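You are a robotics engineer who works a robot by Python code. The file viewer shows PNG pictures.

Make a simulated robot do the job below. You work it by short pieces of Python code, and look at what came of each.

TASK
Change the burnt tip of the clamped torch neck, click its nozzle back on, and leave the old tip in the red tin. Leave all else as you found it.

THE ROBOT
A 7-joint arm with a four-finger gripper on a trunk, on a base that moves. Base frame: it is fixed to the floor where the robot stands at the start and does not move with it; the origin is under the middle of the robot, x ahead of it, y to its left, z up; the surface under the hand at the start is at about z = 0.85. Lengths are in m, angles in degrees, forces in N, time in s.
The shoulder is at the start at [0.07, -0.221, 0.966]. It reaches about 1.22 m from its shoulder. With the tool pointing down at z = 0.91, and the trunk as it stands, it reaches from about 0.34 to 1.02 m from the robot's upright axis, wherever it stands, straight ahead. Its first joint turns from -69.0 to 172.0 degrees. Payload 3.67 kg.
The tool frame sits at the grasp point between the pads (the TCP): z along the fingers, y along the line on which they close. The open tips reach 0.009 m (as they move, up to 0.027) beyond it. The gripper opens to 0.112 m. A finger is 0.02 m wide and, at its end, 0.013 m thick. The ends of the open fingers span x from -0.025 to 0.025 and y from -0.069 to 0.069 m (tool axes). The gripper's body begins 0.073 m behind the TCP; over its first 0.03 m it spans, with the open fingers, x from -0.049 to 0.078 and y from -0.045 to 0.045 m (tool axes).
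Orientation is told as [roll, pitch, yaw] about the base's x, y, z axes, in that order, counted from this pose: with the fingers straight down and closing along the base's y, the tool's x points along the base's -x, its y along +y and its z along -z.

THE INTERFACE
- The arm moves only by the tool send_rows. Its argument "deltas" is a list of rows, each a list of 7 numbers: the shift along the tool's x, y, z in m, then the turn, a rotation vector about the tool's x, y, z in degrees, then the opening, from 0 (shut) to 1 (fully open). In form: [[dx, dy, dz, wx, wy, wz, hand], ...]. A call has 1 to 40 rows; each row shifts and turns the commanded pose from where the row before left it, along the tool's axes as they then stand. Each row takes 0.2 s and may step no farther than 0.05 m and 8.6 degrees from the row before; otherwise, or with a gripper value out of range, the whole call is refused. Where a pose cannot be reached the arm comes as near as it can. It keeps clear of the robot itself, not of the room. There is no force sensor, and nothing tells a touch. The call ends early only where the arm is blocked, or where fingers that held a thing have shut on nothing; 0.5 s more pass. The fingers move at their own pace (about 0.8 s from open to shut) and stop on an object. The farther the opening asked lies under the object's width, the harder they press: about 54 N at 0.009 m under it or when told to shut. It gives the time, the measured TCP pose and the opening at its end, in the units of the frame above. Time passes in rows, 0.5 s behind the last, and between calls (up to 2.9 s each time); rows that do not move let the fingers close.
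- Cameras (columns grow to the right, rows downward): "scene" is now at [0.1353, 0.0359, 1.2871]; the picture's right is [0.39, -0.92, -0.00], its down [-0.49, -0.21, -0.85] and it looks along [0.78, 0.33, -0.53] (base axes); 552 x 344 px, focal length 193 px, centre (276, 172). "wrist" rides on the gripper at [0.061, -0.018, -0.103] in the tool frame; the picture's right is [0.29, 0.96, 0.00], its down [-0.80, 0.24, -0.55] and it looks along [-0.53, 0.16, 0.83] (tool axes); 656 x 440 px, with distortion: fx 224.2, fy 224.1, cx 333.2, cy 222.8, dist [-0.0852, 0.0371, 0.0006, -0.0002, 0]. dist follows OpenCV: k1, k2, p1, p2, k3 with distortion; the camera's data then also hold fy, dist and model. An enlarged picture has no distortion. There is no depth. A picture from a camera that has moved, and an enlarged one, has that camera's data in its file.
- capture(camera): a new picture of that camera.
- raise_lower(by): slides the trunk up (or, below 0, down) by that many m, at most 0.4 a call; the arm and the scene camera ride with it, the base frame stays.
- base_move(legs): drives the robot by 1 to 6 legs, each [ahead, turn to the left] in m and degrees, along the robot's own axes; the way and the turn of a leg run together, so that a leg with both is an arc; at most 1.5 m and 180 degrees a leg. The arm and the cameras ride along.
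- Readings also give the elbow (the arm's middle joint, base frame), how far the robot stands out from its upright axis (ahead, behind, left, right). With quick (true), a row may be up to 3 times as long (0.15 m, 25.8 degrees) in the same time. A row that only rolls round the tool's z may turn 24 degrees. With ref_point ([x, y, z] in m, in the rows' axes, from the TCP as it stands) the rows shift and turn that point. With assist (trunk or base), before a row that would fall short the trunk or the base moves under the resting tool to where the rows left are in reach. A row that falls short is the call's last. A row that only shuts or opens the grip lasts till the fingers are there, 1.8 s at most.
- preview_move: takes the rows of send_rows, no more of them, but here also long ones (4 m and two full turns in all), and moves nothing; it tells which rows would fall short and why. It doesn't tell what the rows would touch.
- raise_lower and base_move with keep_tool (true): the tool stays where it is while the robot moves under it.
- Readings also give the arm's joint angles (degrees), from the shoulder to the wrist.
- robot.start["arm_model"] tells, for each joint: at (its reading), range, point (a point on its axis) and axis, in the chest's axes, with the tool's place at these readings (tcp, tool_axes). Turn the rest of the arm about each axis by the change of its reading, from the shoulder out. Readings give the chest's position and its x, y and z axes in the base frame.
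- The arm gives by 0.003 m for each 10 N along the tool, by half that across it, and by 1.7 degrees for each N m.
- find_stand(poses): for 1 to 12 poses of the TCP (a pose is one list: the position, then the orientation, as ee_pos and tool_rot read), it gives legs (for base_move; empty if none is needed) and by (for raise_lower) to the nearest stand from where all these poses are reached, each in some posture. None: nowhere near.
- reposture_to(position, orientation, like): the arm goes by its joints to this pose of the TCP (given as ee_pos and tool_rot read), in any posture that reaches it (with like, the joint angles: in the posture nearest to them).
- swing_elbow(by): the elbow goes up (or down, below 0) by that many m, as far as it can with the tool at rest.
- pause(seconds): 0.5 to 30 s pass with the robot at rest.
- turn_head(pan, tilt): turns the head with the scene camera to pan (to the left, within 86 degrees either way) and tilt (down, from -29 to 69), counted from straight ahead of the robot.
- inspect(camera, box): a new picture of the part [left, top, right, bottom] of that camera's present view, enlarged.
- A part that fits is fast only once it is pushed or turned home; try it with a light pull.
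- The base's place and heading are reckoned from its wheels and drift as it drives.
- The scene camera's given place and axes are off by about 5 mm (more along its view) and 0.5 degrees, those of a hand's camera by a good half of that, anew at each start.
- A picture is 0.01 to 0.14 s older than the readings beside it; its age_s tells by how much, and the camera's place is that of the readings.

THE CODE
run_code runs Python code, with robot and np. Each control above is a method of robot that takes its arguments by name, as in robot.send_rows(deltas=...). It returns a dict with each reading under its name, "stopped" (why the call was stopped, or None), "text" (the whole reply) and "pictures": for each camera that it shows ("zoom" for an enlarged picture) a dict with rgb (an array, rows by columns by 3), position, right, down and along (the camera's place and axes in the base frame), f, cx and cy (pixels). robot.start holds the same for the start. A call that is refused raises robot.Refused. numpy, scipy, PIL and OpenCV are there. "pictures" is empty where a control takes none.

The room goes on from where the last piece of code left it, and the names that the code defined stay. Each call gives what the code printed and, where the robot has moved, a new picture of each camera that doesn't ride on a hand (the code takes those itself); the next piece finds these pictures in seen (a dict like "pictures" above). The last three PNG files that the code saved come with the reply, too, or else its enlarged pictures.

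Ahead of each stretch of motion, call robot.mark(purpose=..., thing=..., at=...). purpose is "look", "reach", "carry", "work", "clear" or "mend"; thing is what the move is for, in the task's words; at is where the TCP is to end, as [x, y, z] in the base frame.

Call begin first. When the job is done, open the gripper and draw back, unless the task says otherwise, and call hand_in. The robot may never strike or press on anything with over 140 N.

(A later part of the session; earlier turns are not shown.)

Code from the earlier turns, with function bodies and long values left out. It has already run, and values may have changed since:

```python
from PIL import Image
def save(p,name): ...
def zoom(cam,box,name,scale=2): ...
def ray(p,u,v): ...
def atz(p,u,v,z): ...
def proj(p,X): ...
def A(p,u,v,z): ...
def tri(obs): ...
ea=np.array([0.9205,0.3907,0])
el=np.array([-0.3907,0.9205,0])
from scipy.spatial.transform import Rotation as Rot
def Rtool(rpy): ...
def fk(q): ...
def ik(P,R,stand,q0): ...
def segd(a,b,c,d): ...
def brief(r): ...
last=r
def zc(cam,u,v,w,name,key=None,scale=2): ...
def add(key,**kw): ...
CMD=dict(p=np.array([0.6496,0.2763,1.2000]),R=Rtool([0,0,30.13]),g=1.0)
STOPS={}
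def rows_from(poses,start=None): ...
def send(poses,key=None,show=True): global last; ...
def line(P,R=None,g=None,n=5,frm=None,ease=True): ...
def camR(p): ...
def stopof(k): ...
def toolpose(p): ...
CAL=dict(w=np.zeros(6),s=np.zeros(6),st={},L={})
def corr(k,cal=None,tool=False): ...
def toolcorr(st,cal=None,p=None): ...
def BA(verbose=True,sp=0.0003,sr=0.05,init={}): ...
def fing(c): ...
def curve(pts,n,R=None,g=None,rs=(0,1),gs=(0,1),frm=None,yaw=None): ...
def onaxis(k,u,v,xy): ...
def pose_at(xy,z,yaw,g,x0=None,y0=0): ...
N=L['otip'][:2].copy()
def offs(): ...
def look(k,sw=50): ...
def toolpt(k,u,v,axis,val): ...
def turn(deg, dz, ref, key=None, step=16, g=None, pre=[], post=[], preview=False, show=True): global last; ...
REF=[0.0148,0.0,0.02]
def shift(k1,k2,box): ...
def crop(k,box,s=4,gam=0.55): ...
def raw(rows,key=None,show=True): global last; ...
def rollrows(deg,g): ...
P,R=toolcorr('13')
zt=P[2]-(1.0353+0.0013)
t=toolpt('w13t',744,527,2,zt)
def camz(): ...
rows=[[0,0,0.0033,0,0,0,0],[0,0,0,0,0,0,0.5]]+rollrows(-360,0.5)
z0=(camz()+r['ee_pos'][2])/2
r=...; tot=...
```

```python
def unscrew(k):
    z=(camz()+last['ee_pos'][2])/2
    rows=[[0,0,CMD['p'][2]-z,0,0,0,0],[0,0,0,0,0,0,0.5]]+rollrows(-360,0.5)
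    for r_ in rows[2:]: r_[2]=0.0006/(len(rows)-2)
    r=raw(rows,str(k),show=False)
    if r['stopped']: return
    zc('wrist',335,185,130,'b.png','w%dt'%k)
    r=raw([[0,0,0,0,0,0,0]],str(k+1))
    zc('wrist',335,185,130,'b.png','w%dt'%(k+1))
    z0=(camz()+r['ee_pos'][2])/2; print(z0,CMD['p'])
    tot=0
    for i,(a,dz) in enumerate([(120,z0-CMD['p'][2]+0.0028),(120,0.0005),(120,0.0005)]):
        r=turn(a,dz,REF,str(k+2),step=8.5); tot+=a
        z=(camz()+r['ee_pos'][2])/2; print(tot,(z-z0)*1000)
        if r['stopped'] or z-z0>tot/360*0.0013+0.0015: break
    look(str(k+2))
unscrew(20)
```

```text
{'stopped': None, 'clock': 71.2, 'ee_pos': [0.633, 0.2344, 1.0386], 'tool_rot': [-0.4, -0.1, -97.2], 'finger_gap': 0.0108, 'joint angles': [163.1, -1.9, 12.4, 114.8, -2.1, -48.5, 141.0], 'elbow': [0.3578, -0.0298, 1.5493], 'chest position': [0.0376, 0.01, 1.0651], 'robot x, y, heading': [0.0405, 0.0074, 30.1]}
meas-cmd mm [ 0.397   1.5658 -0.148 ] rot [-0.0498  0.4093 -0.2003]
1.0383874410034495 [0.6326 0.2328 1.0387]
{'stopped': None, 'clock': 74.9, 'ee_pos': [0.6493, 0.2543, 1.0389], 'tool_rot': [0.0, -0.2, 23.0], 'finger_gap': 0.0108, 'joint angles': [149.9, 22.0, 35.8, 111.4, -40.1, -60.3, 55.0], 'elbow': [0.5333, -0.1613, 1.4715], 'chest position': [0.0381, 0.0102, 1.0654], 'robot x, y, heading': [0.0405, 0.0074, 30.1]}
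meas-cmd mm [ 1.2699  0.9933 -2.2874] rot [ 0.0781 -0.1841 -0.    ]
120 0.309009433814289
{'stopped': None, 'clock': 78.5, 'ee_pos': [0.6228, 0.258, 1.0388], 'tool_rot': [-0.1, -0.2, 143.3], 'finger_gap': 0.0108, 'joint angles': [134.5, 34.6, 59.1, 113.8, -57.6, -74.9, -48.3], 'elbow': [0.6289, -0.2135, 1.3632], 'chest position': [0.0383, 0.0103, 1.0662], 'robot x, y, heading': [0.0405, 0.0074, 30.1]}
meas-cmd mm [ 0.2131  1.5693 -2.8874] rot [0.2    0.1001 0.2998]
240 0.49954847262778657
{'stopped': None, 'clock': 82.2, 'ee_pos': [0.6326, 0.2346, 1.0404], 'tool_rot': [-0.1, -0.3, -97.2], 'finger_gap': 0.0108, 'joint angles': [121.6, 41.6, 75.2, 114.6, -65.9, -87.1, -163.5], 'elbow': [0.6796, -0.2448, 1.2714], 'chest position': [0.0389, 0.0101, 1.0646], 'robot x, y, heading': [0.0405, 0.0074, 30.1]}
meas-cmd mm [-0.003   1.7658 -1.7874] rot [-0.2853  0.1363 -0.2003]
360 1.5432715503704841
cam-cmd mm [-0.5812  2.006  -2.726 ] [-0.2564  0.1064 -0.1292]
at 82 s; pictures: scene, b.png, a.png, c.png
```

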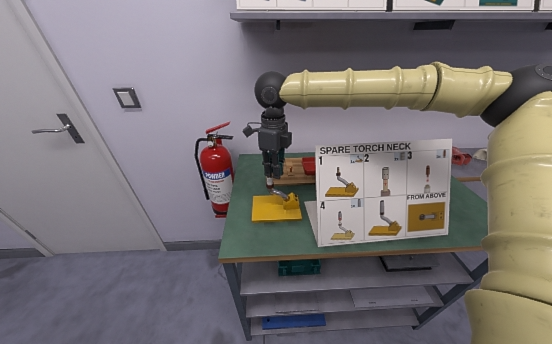

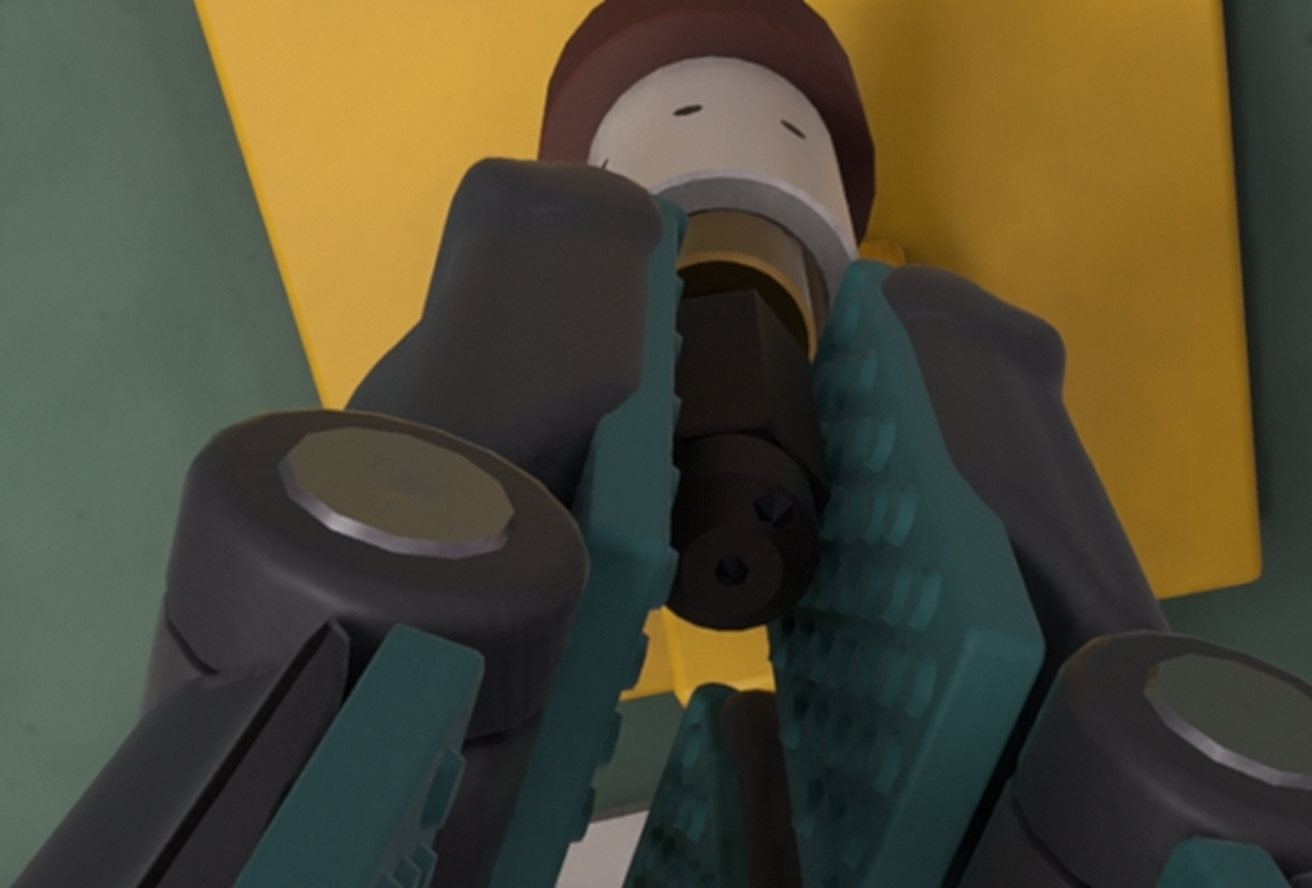

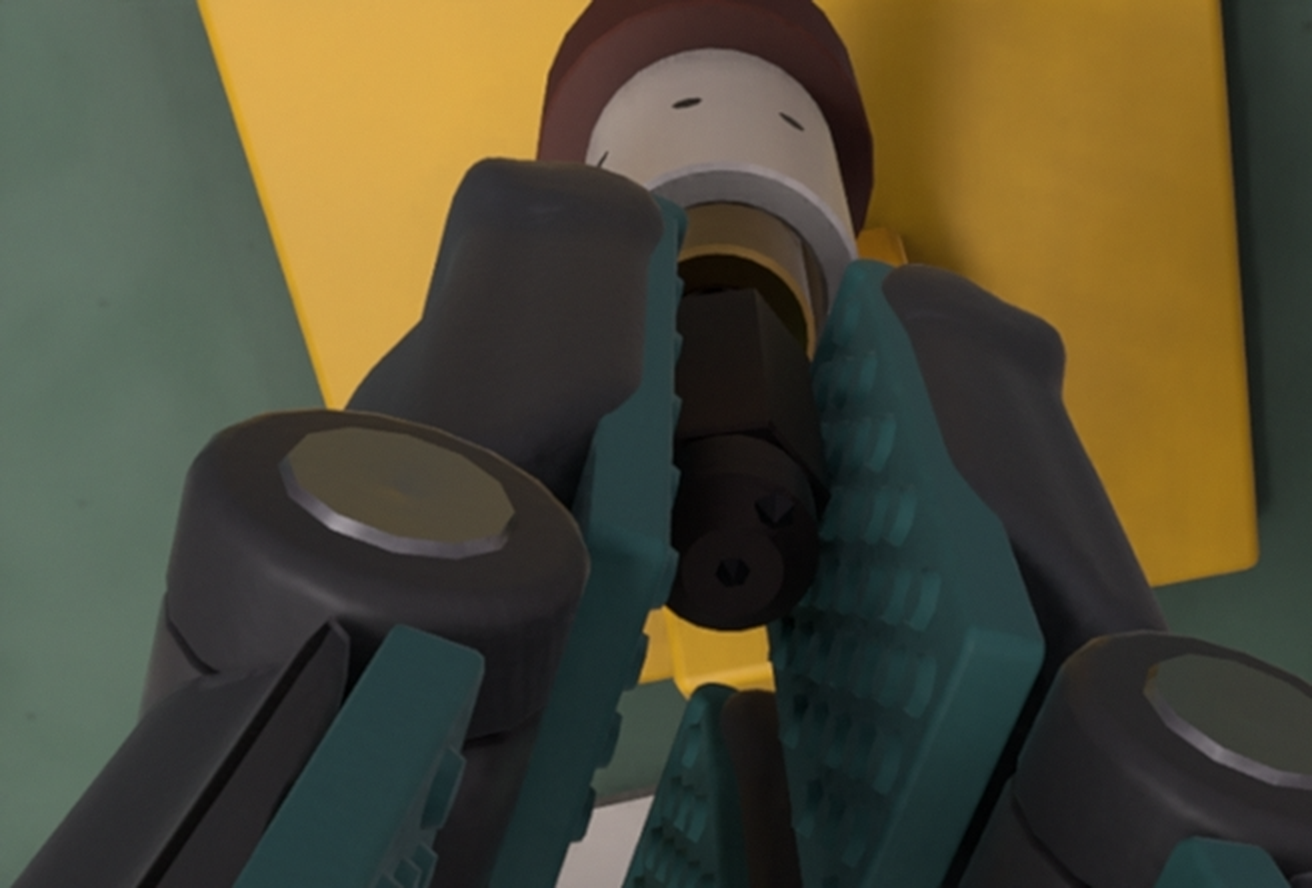

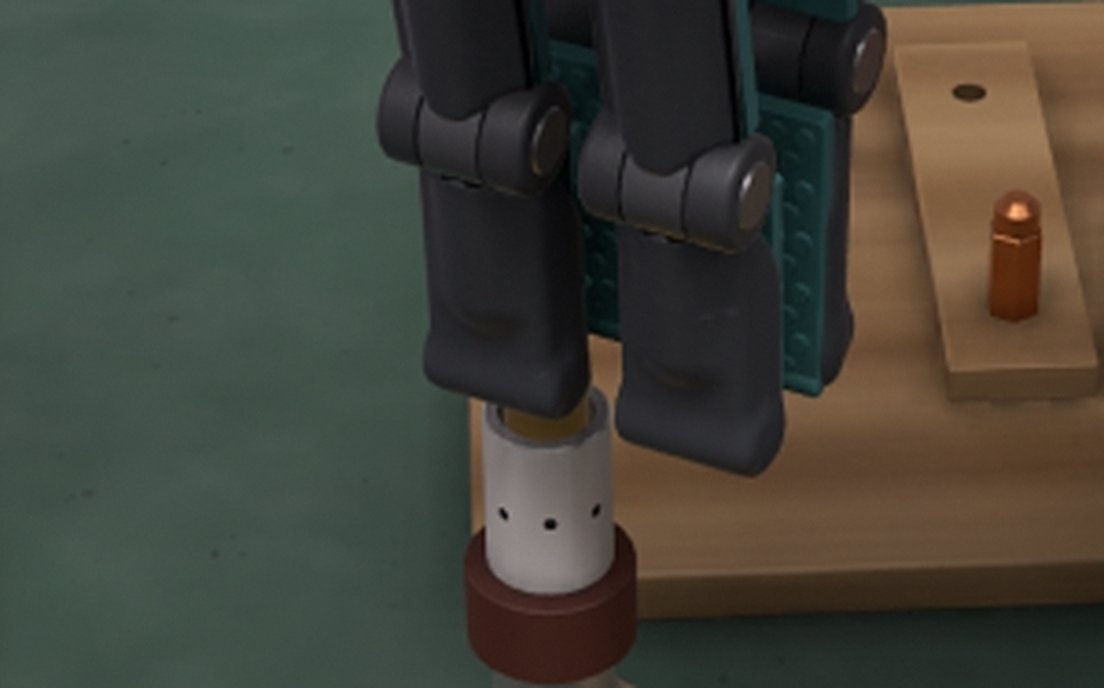

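```python
def unscrew(k,up=0.0015,segs=(120,120,120)):
    z=(camz()+last['ee_pos'][2])/2
    rows=[[0,0,CMD['p'][2]-z,0,0,0,0],[0,0,0,0,0,0,0.5]]+rollrows(-360,0.5)
    for r_ in rows[2:]: r_[2]=-up/(len(rows)-2)
    r=raw(rows,str(k),show=False)
    if r['stopped']: return
    zc('wrist',335,185,130,'b.png','w%dt'%k)
    r=raw([[0,0,0,0,0,0,0]],str(k+1))
    zc('wrist',335,185,130,'d.png','w%dt'%(k+1)); Image.open('b.png').copy().save('b.png')
    z0=(camz()+r['ee_pos'][2])/2; print(z0,CMD['p'])
    tot=0
    for i,a in enumerate(segs):
        dz=z0-CMD['p'][2]+0.003 if i==0 else a/360*0.0014
        r=turn(a,dz,REF,str(k+2),step=8.5); tot+=a
        z=(camz()+r['ee_pos'][2])/2; print(tot,(z-z0)*1000)
        if r['stopped'] or z-z0>tot/360*0.0013+0.0015: break
    look(str(k+2))
unscrew(23)
```

```text
{'stopped': None, 'clock': 87.5, 'ee_pos': [0.6326, 0.2342, 1.0394], 'tool_rot': [0.1, 0.4, -97.3], 'finger_gap': 0.0107, 'joint angles': [162.7, 1.1, 14.7, 115.0, -7.0, -48.4, 145.8], 'elbow': [0.3733, -0.0523, 1.5547], 'chest position': [0.038, 0.0099, 1.0658], 'robot x, y, heading': [0.0405, 0.0074, 30.1]}
meas-cmd mm [-0.003   1.3658 -2.0307] rot [ 0.3844 -0.149  -0.3003]
1.0389827954245792 [0.6326 0.2328 1.0414]
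{'stopped': None, 'clock': 91.2, 'ee_pos': [0.6471, 0.2548, 1.0397], 'tool_rot': [0.0, -0.1, 23.0], 'finger_gap': 0.0107, 'joint angles': [148.4, 23.9, 38.3, 111.3, -42.5, -62.1, 56.9], 'elbow': [0.5483, -0.1708, 1.4632], 'chest position': [0.038, 0.01, 1.0654], 'robot x, y, heading': [0.0405, 0.0074, 30.1]}
meas-cmd mm [-0.9301  1.4933 -2.2828] rot [ 0.0391 -0.0921 -0.    ]
120 0.6788359556400003
{'stopped': None, 'clock': 94.9, 'ee_pos': [0.6213, 0.2574, 1.041], 'tool_rot': [-0.1, 0.0, 143.0], 'finger_gap': 0.0107, 'joint angles': [132.9, 35.3, 61.2, 113.6, -58.7, -76.6, -47.1], 'elbow': [0.6391, -0.216, 1.3523], 'chest position': [0.0379, 0.0099, 1.0653], 'robot x, y, heading': [0.0405, 0.0074, 30.1]}
meas-cmd mm [-1.2869  0.9693 -1.4495] rot [ 0.0799 -0.0602 -0.    ]
240 1.5510665775455568
{'stopped': None, 'clock': 98.4, 'ee_pos': [0.6325, 0.2332, 1.0401], 'tool_rot': [0.1, 0.2, -97.1], 'finger_gap': 0.0107, 'joint angles': [120.7, 42.0, 76.5, 115.0, -66.6, -87.5, -163.0], 'elbow': [0.6823, -0.2442, 1.2682], 'chest position': [0.038, 0.0097, 1.0654], 'robot x, y, heading': [0.0405, 0.0074, 30.1]}
meas-cmd mm [-0.103   0.3658 -2.8161] rot [ 0.1862 -0.1238 -0.1002]
360 1.5017120957707686
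cam-cmd mm [-0.9245  1.6259 -2.0471] [ 0.1409 -0.1195 -0.0824]
at 98 s; pictures: scene, b.png, a.png, c.png
```

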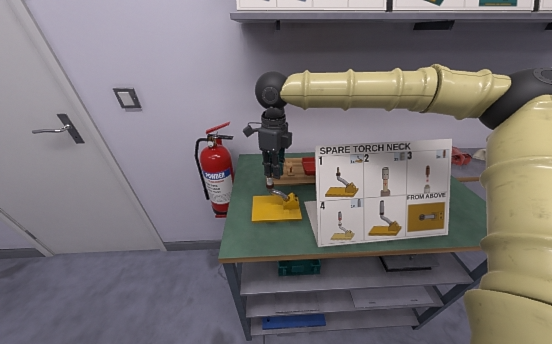

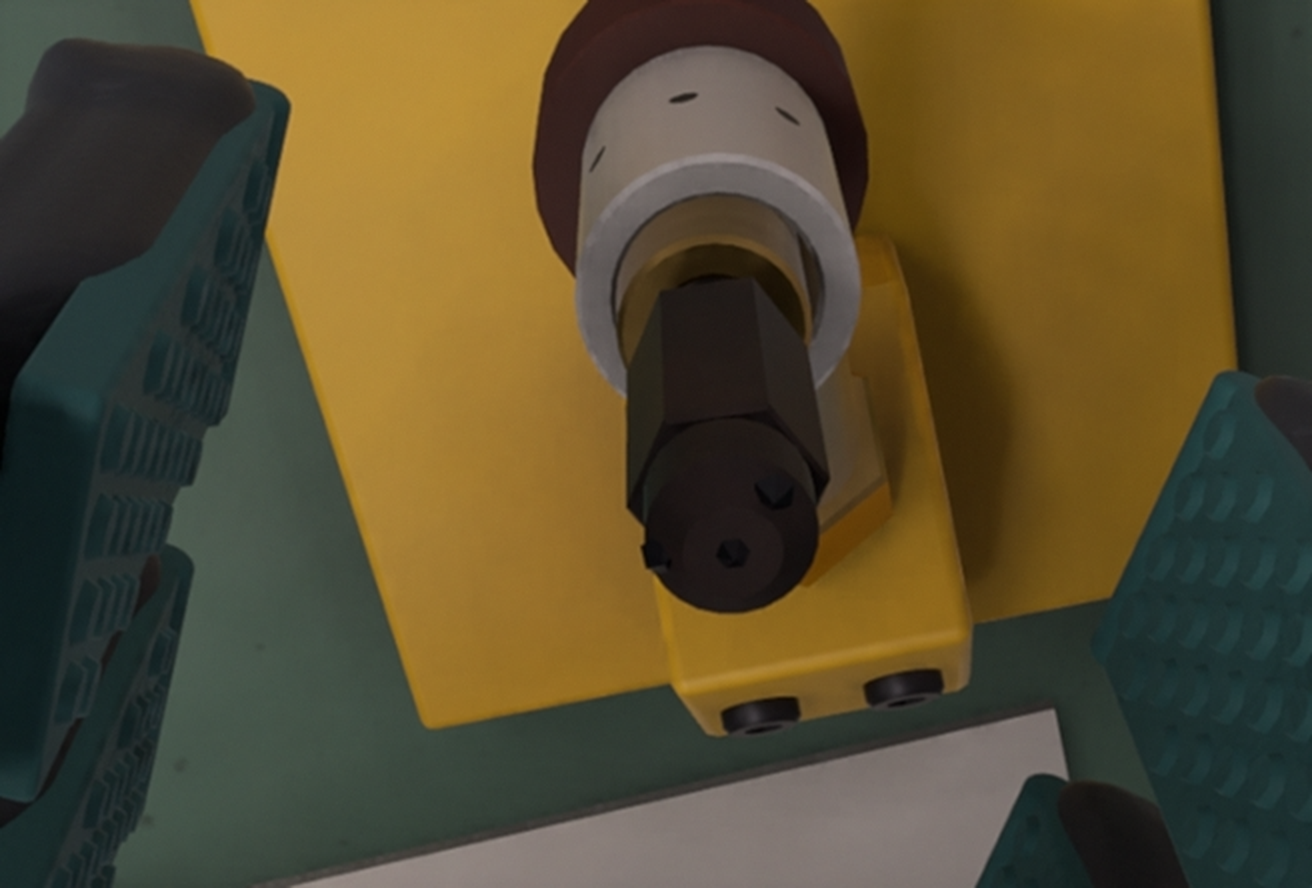

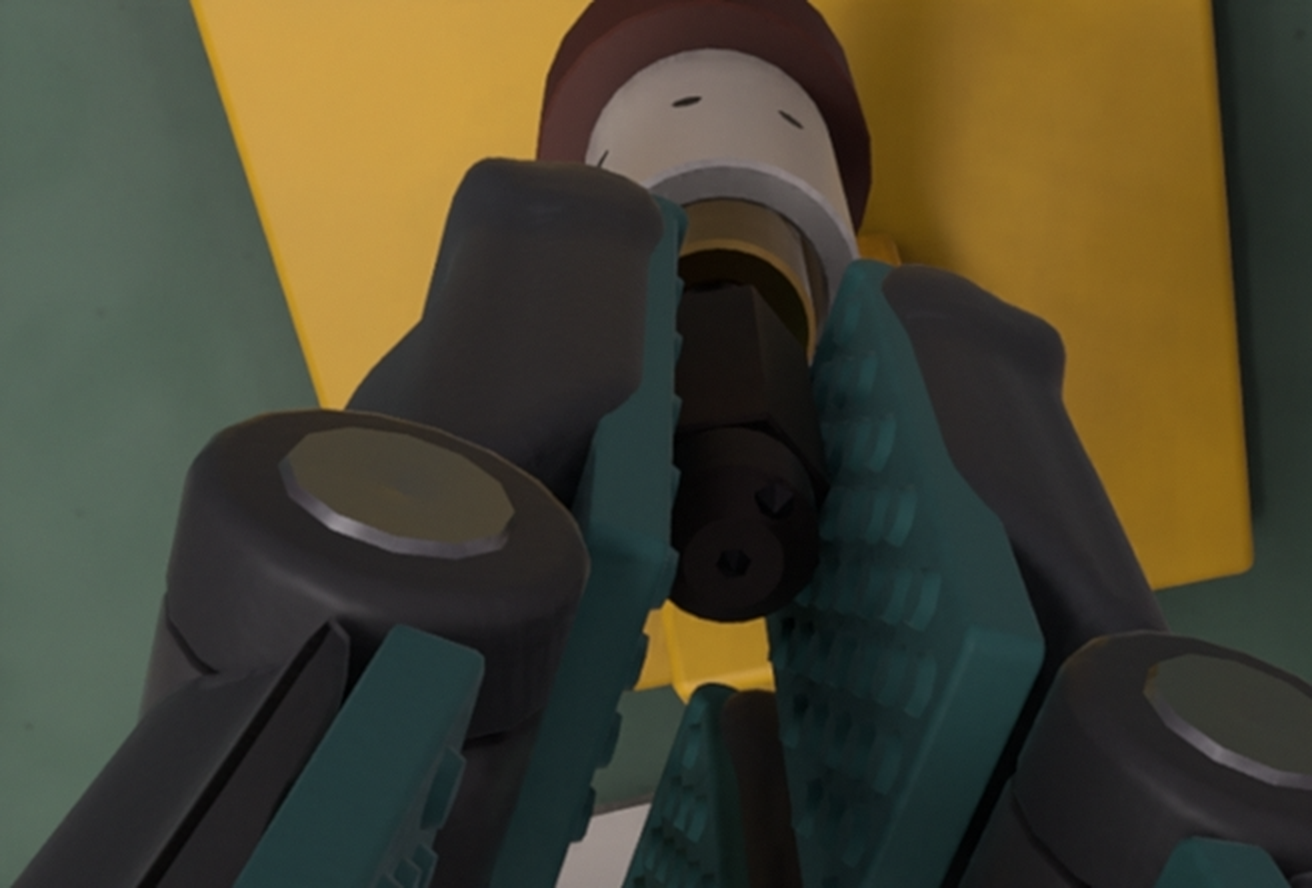

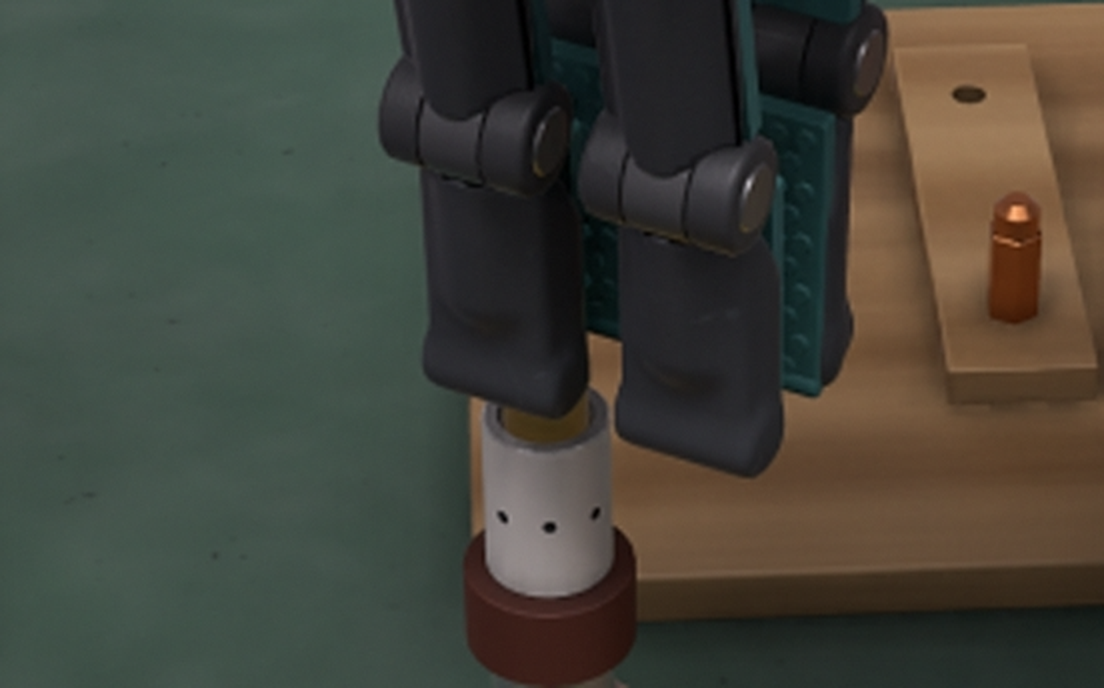

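```python
r=send(line(CMD['p']+[0,0,0.004],n=2),'26')
look('26')
cs=[crop(k,[660,200,860,360],4,0.45) for k in('w19t','w21t','w22t','w24t','w25t','w26t')]
Image.fromarray(np.vstack([np.hstack(cs[:3]),np.hstack(cs[3:])])).save('b.png')
```

```text
{'stopped': None, 'clock': 99.1, 'ee_pos': [0.633, 0.2326, 1.0441], 'tool_rot': [0.1, 0.2, -97.2], 'finger_gap': 0.0107, 'joint angles': [120.9, 42.0, 76.6, 114.7, -66.3, -87.8, -163.2], 'elbow': [0.6804, -0.2462, 1.2704], 'chest position': [0.0379, 0.0098, 1.0654], 'robot x, y, heading': [0.0405, 0.0074, 30.1]}
meas-cmd mm [ 0.397  -0.2342 -2.8161] rot [ 0.1861 -0.124  -0.2002]
cam-cmd mm [ 0.8771  0.7882 -2.3338] [ 0.0224 -0.0366 -0.2192]
at 99 s; pictures: scene, a.png, c.png, b.png
```

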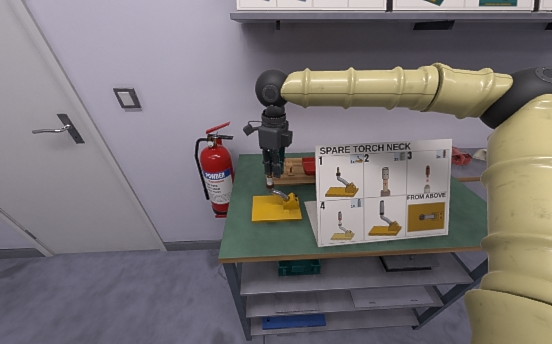

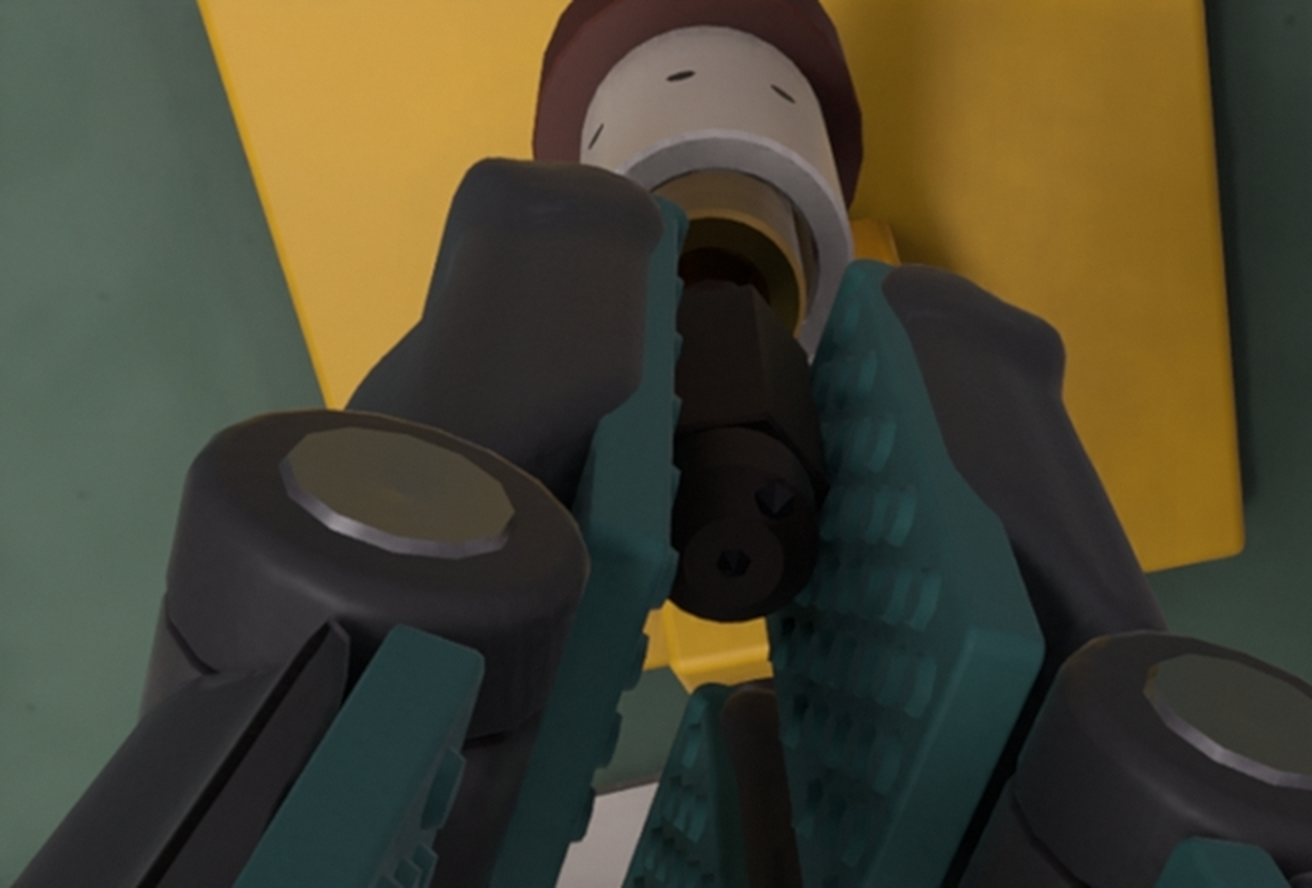

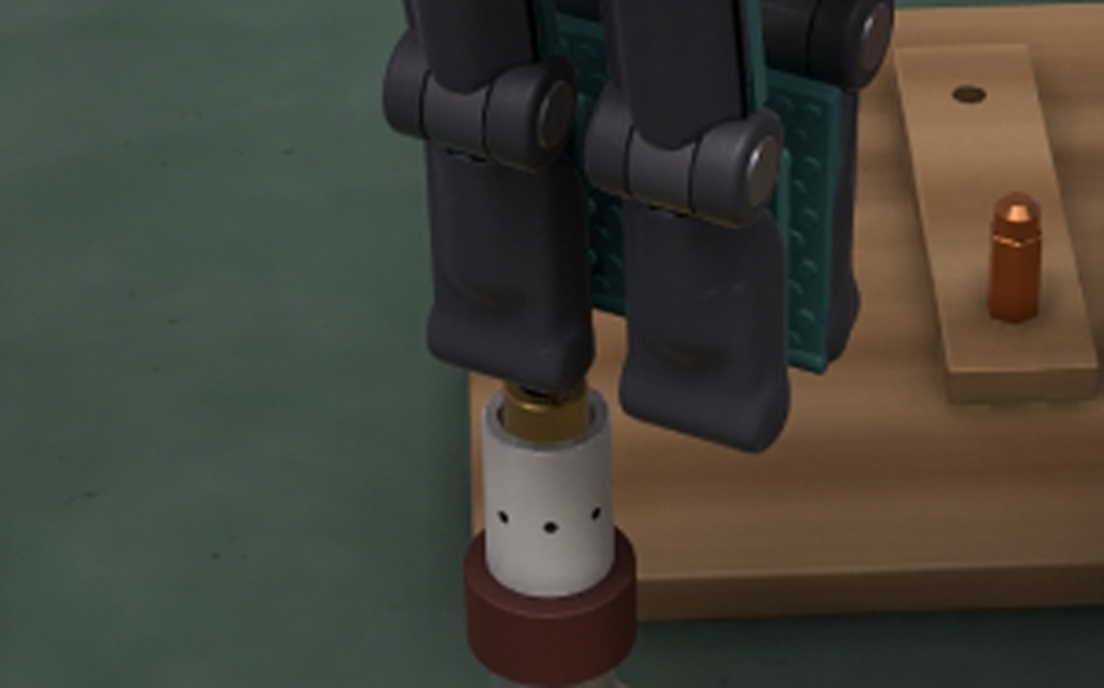

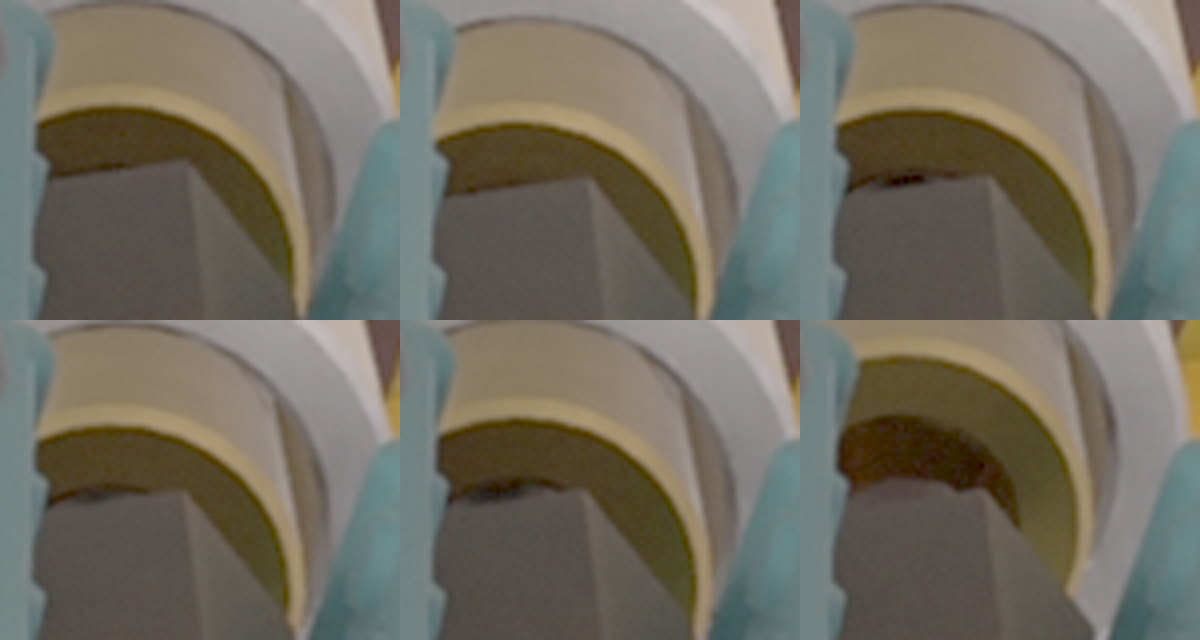

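```python
CMD['p']=CMD['p']+np.array([0.0004,0.0003,-0.0025])
L=CAL['L']
X,e=tri([(corr('w2t'),500/2,342/2),(corr('s5'),922/2,329/2)]);print(X,e)
X2,e=tri([(corr('w2t'),501/2,568/2),(corr('s5'),882/2,178/2)]);print(X2,e)
zr=(X[2]+X2[2])/2
C=np.array([atz(corr('w2t'),u/2,v/2,zr) for u,v in[(500,342),(501,568),(190,502),(145,260)]]);print(C,C@ea,C@el);TIN=C.mean(0);print(TIN)
STAND=(0.0383,0.0098,30.1,1.0653)
Rc=Rot.from_euler('z',30.1,degrees=True).as_matrix();cc=np.array([0.0383,0.0098,1.0653])
def jac(q):
    p,R,_=fk(q);J=np.zeros((6,7))
    for i in range(7):
        d=q.copy();d[i]+=0.01;p2,R2,_=fk(d);J[:3,i]=(p2-p)/0.01;J[3:,i]=Rot.from_matrix(R2@R.T).as_rotvec()/0.01
    return p,R,J
def sim(q,poses,w=np.ones(7)):
    q=np.array(q,float);out=[]
    for P,Rt,_ in poses:
        for it in range(2):
            p,R,J=jac(q);e=np.r_[Rc.T@(P-cc)-p,Rot.from_matrix(Rc.T@Rt@R.T).as_rotvec()]
            q=q+w*(np.linalg.pinv(J*w)@e)
        out.append(q.copy())
    return np.array(out)
q8=STOPS['8']['r']['joint angles']
o=sim(q8,[pose_at(N,1.038,-97+10*i,0) for i in range(1,37)]);print(o[[11,23,35]].round(1))
for k in('9','11','12'):print(STOPS[k]['r']['joint angles'])
```

```text
[0.8584 0.1693 0.8945] [0.000965708999055811, 0.0009657089990558666]
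[0.9558 0.2064 0.8924] [0.0003024440623731609, 0.00030244406237324754]
[[0.8603 0.1684 0.8935]
 [0.9542 0.2066 0.8935]
 [0.9929 0.1109 0.8935]
 [0.9002 0.0744 0.8935]] [0.8577 0.9591 0.9573 0.8578] [-0.1811 -0.1826 -0.2858 -0.2832]
[0.9269 0.1401 0.8935]
[[ 153.9   15.5   28.5  111.2  -30.7  -55.5   46.8]
 [ 138.8   31.9   53.3  113.7  -54.   -71.   -50.8]
 [ 125.    41.1   70.9  115.   -64.5  -84.1 -164.8]]
[154.3, 15.3, 28.3, 111.6, -30.6, -55.0, 46.7]
[139.1, 31.9, 53.1, 113.7, -53.5, -70.9, -51.2]
[125.4, 40.8, 70.5, 114.8, -63.9, -84.1, -164.8]
at 99 s; pictures: none, as the robot has not moved
```

```python
TL=np.array([0.675,0.124,1.116]);TR=np.array([0.85,-0.27,1.116])
def clear(qs):
    out=[]
    for q in qs:
        p,R,pts=fk(q);pts=pts@Rc.T+cc;p=Rc@p+cc
        dc=min(segd(pts[3],pts[4],TL,TR),segd(pts[4],pts[5],TL,TR),segd(pts[5],p,TL,TR),segd(pts[2],pts[3],TL,TR))
        s=np.linspace(0,1,40)[:,None];X=pts[4]+s*(pts[5]-pts[4])
        ds=np.min(np.hypot(np.maximum(0.82-X@ea,0),np.maximum(1.41-X[:,2],0)))
        out.append((dc,ds,pts[3][2]))
    return np.array(out)
qn=last['joint angles']
def tinpath(yaw):
    c=CMD['p'];R_=CMD['R']
    ps=[(c+[0,0,dz],R_,0) for dz in (0.004,0.012)]
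    tg=pose_at(TIN[:2]+el[:2]*0.008,0.915,yaw,0,x0=0.0148)[0]
    n=int(np.ceil((263-yaw)/8.5))
    ps+=curve([c+[0,0,0.028],np.r_[c[:2]+ea[:2]*0.10,1.075],np.r_[tg[:2]+el[:2]*0.04,1.0],tg+[0,0,0.035],tg],n,yaw=yaw-263,frm=ps[-1])
    return ps
for yaw in (81,21,-39):
    ps=tinpath(yaw);qs=sim(qn,ps);cl=clear(qs);print(yaw,len(ps),qs[-1].round(0),cl.min(0),cl[-1]);print(cl[:,0].round(2))
```

```text
81 24 [122.  40.  47.  86. -63. -73. -18.] [0.1096 0.1299 1.261 ] [0.1096 0.2179 1.263 ]
[0.12 0.12 0.12 0.12 0.12 0.12 0.13 0.14 0.14 0.15 0.16 0.17 0.17 0.16
 0.16 0.15 0.15 0.14 0.13 0.13 0.12 0.11 0.11 0.11]
21 31 [127.  36.  37.  84. -56. -68.  37.] [0.1169 0.1295 1.2702] [0.1304 0.1982 1.3008]
[0.12 0.12 0.12 0.12 0.12 0.12 0.12 0.13 0.13 0.14 0.14 0.15 0.15 0.16
 0.17 0.18 0.18 0.17 0.17 0.17 0.16 0.16 0.16 0.15 0.15 0.14 0.14 0.13
 0.13 0.13 0.13]
-39 38 [132.  30.  24.  86. -45. -61.  90.] [0.1169 0.13   1.2702] [0.1475 0.1797 1.3484]
[0.12 0.12 0.12 0.12 0.12 0.12 0.12 0.12 0.13 0.13 0.13 0.14 0.14 0.14
 0.15 0.15 0.16 0.16 0.17 0.18 0.18 0.18 0.18 0.18 0.18 0.18 0.17 0.17
 0.17 0.16 0.16 0.16 0.15 0.15 0.15 0.15 0.15 0.15]
at 99 s; pictures: none, as the robot has not moved
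```

```python
ps=tinpath(21)
print(robot.preview_move(deltas=rows_from(ps))['text'])
robot.mark(purpose='carry',thing='old tip',at=[float(ps[-1][0][0]),float(ps[-1][0][1]),0.901])
r=send(ps,'27')
p=zc('wrist',320,190,400,'a.png','w27f')
p=zc('scene',295,168,92,'c.png','s27')
p=zc('scene',270,180,30,'b.png','s27n')
print((toolcorr('27')[0]-CMD['p'])*1000)
```

```text
every row is in reach
{'stopped': None, 'clock': 105.9, 'ee_pos': [0.9371, 0.1531, 0.9138], 'tool_rot': [0.0, 0.0, 20.8], 'finger_gap': 0.0107, 'joint angles': [126.6, 36.2, 37.1, 84.7, -55.8, -67.5, 36.9], 'elbow': [0.6722, -0.2128, 1.303], 'chest position': [0.0382, 0.0096, 1.0654], 'robot x, y, heading': [0.0405, 0.0074, 30.1]}
meas-cmd mm [-0.4955  0.3456 -1.2   ] rot [ 0.   0.  -0.2]
[ 0.2206 -0.9066 -0.7656]
at 106 s; pictures: scene, a.png, c.png, b.png
```

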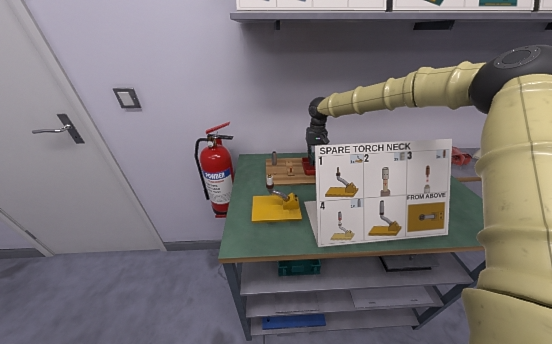

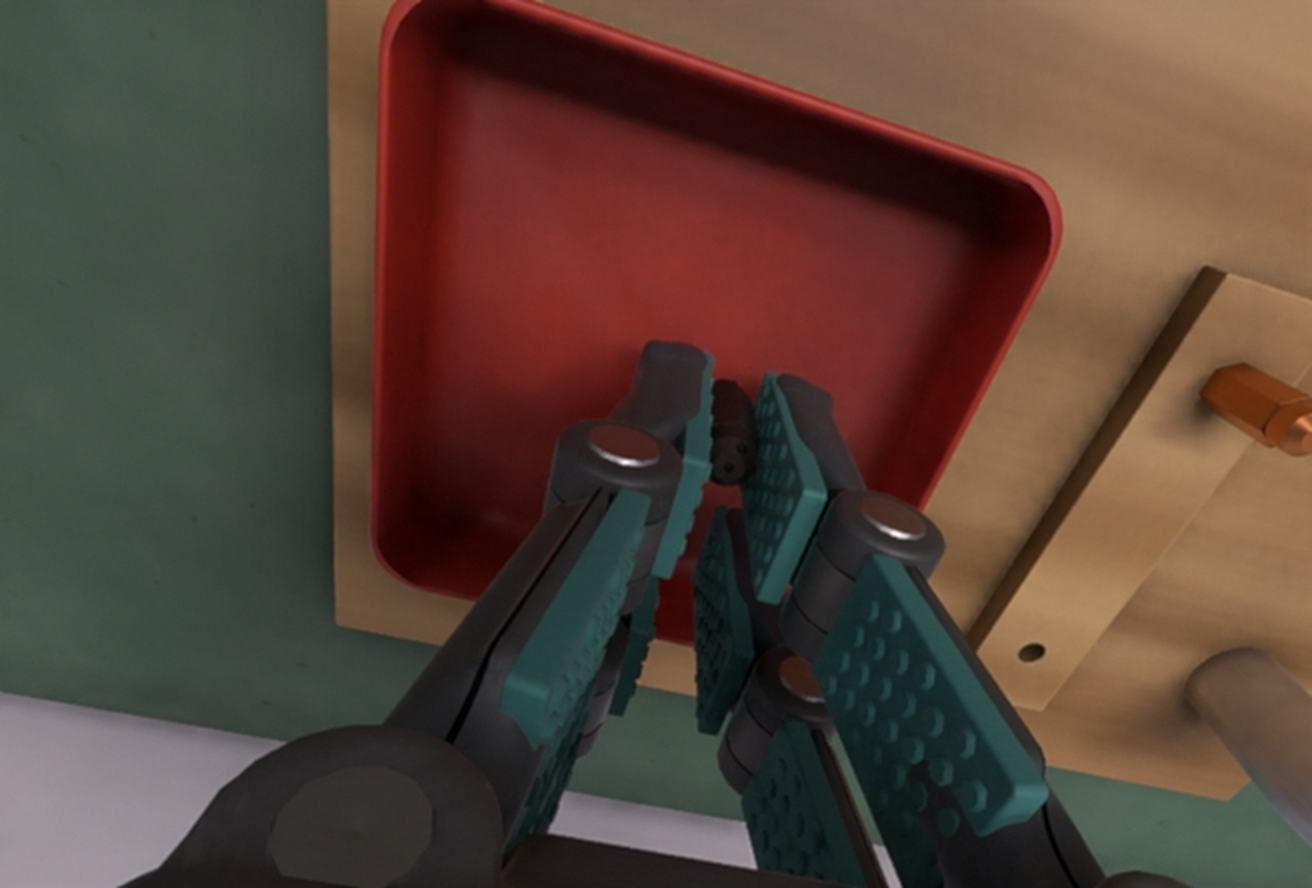

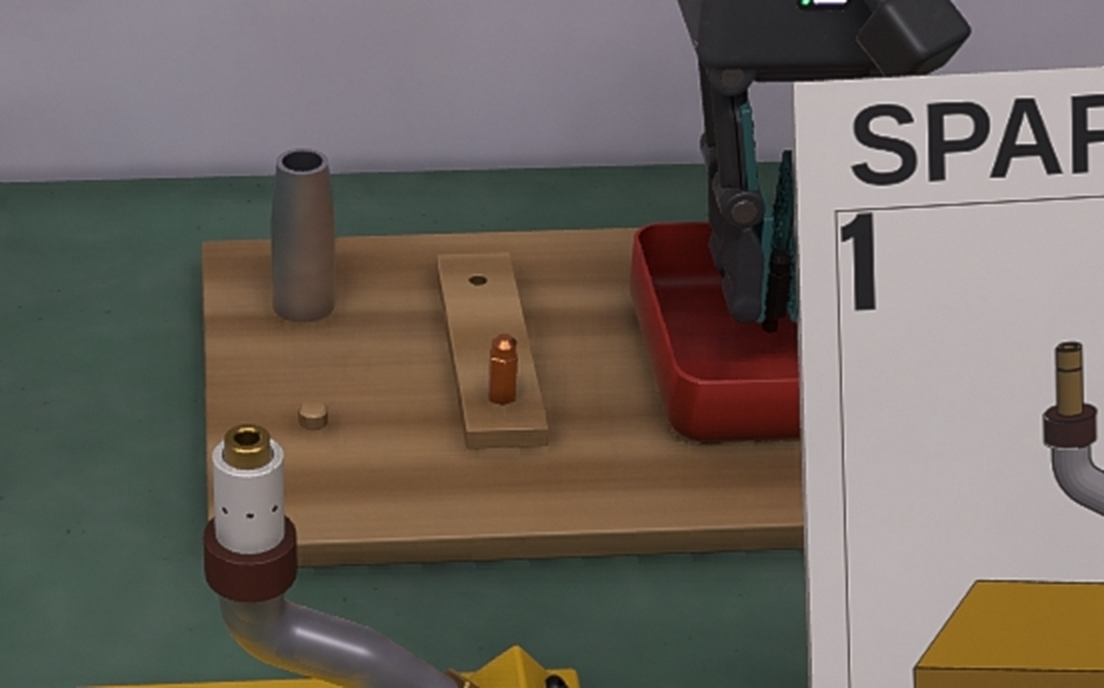

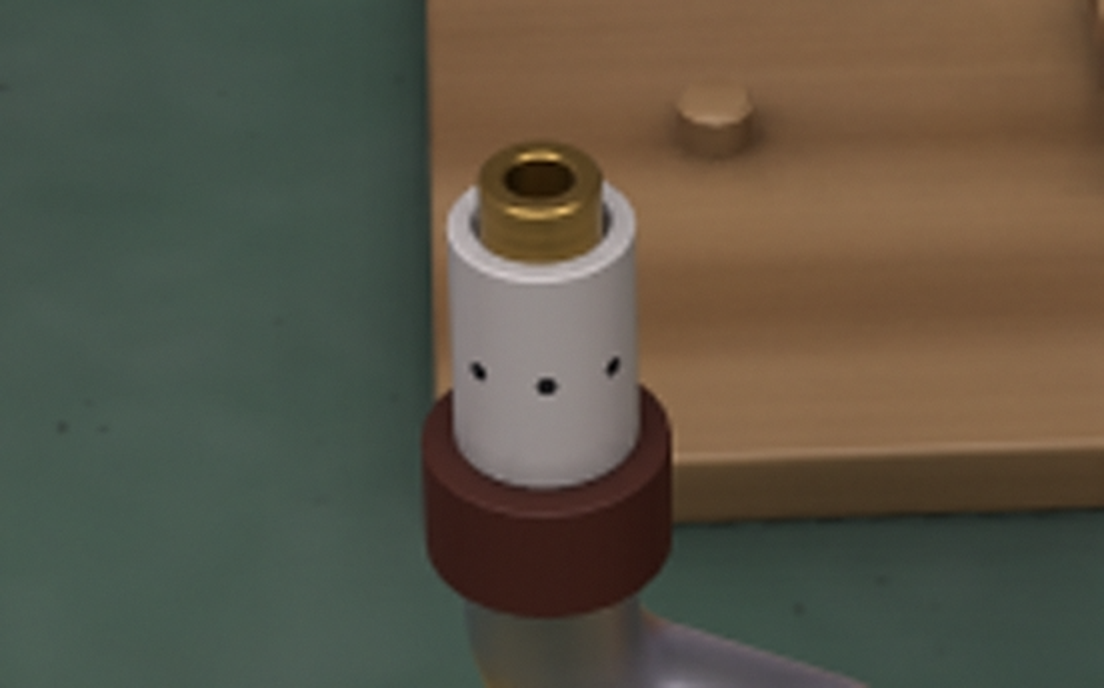

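```python
add('w27f',hole=(1031,653),blkFR=(1227,273),blkBL=(1043,711),trayBR=(335,625),trayBL=(1229,801))
add('s27',nozp=(302,160))
P,R=toolcorr('27');ax=(P+R@REF)[:2]
se=onaxis('s27',769,328,ax);print(se,P[2]-se[2])
dz=float(np.clip(se[2]-0.8642,0.010,0.016));print(dz)
ps=line(CMD['p']-[0,0,dz],n=3);ps+=[(ps[-1][0],ps[-1][1],0.0)]*0+[(ps[-1][0],ps[-1][1],0.22)]
r=send(ps[:-1],show=False); r=send(ps[-1:],'28')
zc('wrist',320,190,300,'b.png','w28f')
NT=CAL['L']['ntip'][:2].copy()
tg=pose_at(NT,0.934,21,0.22,x0=0.0155)[0]
robot.mark(purpose='reach',thing='new tip',at=[float(tg[0]),float(tg[1]),0.898])
c=CMD['p']
ps=curve([np.r_[c[:2],0.93],np.r_[c[:2],0.955],np.r_[tg[:2],0.955],tg],9)
print(clear(sim(last['joint angles'],ps)).min(0))
r=send(ps,'29')
p=zc('wrist',300,190,420,'a.png','w29f')
p=zc('wrist',335,160,110,'c.png','w29t')
print((toolcorr('29')[0]-CMD['p'])*1000)
```

```text
[0.9238 0.1481 0.8775] 0.036769821283708315
0.013264537192051118
{'stopped': None, 'clock': 107.4, 'ee_pos': [0.9368, 0.1534, 0.9014], 'tool_rot': [0.1, 0.3, 21.0], 'finger_gap': 0.0246, 'joint angles': [125.5, 36.3, 37.5, 84.6, -56.4, -67.0, 37.1], 'elbow': [0.6747, -0.2107, 1.2944], 'chest position': [0.0387, 0.0093, 1.0649], 'robot x, y, heading': [0.0405, 0.0074, 30.1]}
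meas-cmd mm [-0.7955  0.6456 -0.3355] rot [-0.0142  0.3159 -0.0003]
[0.1262 0.172  1.2961]
{'stopped': None, 'clock': 109.9, 'ee_pos': [0.8713, 0.2412, 0.9327], 'tool_rot': [0.1, 0.3, 21.0], 'finger_gap': 0.0246, 'joint angles': [127.2, 29.7, 40.3, 87.7, -53.8, -67.0, 45.0], 'elbow': [0.6605, -0.1589, 1.3231], 'chest position': [0.0385, 0.0093, 1.0651], 'robot x, y, heading': [0.0405, 0.0074, 30.1]}
meas-cmd mm [-1.388   0.6009 -1.3   ] rot [-0.0142  0.3159 -0.0003]
[-0.149  -0.0175 -0.4635]
at 110 s; pictures: scene, b.png, a.png, c.png
```

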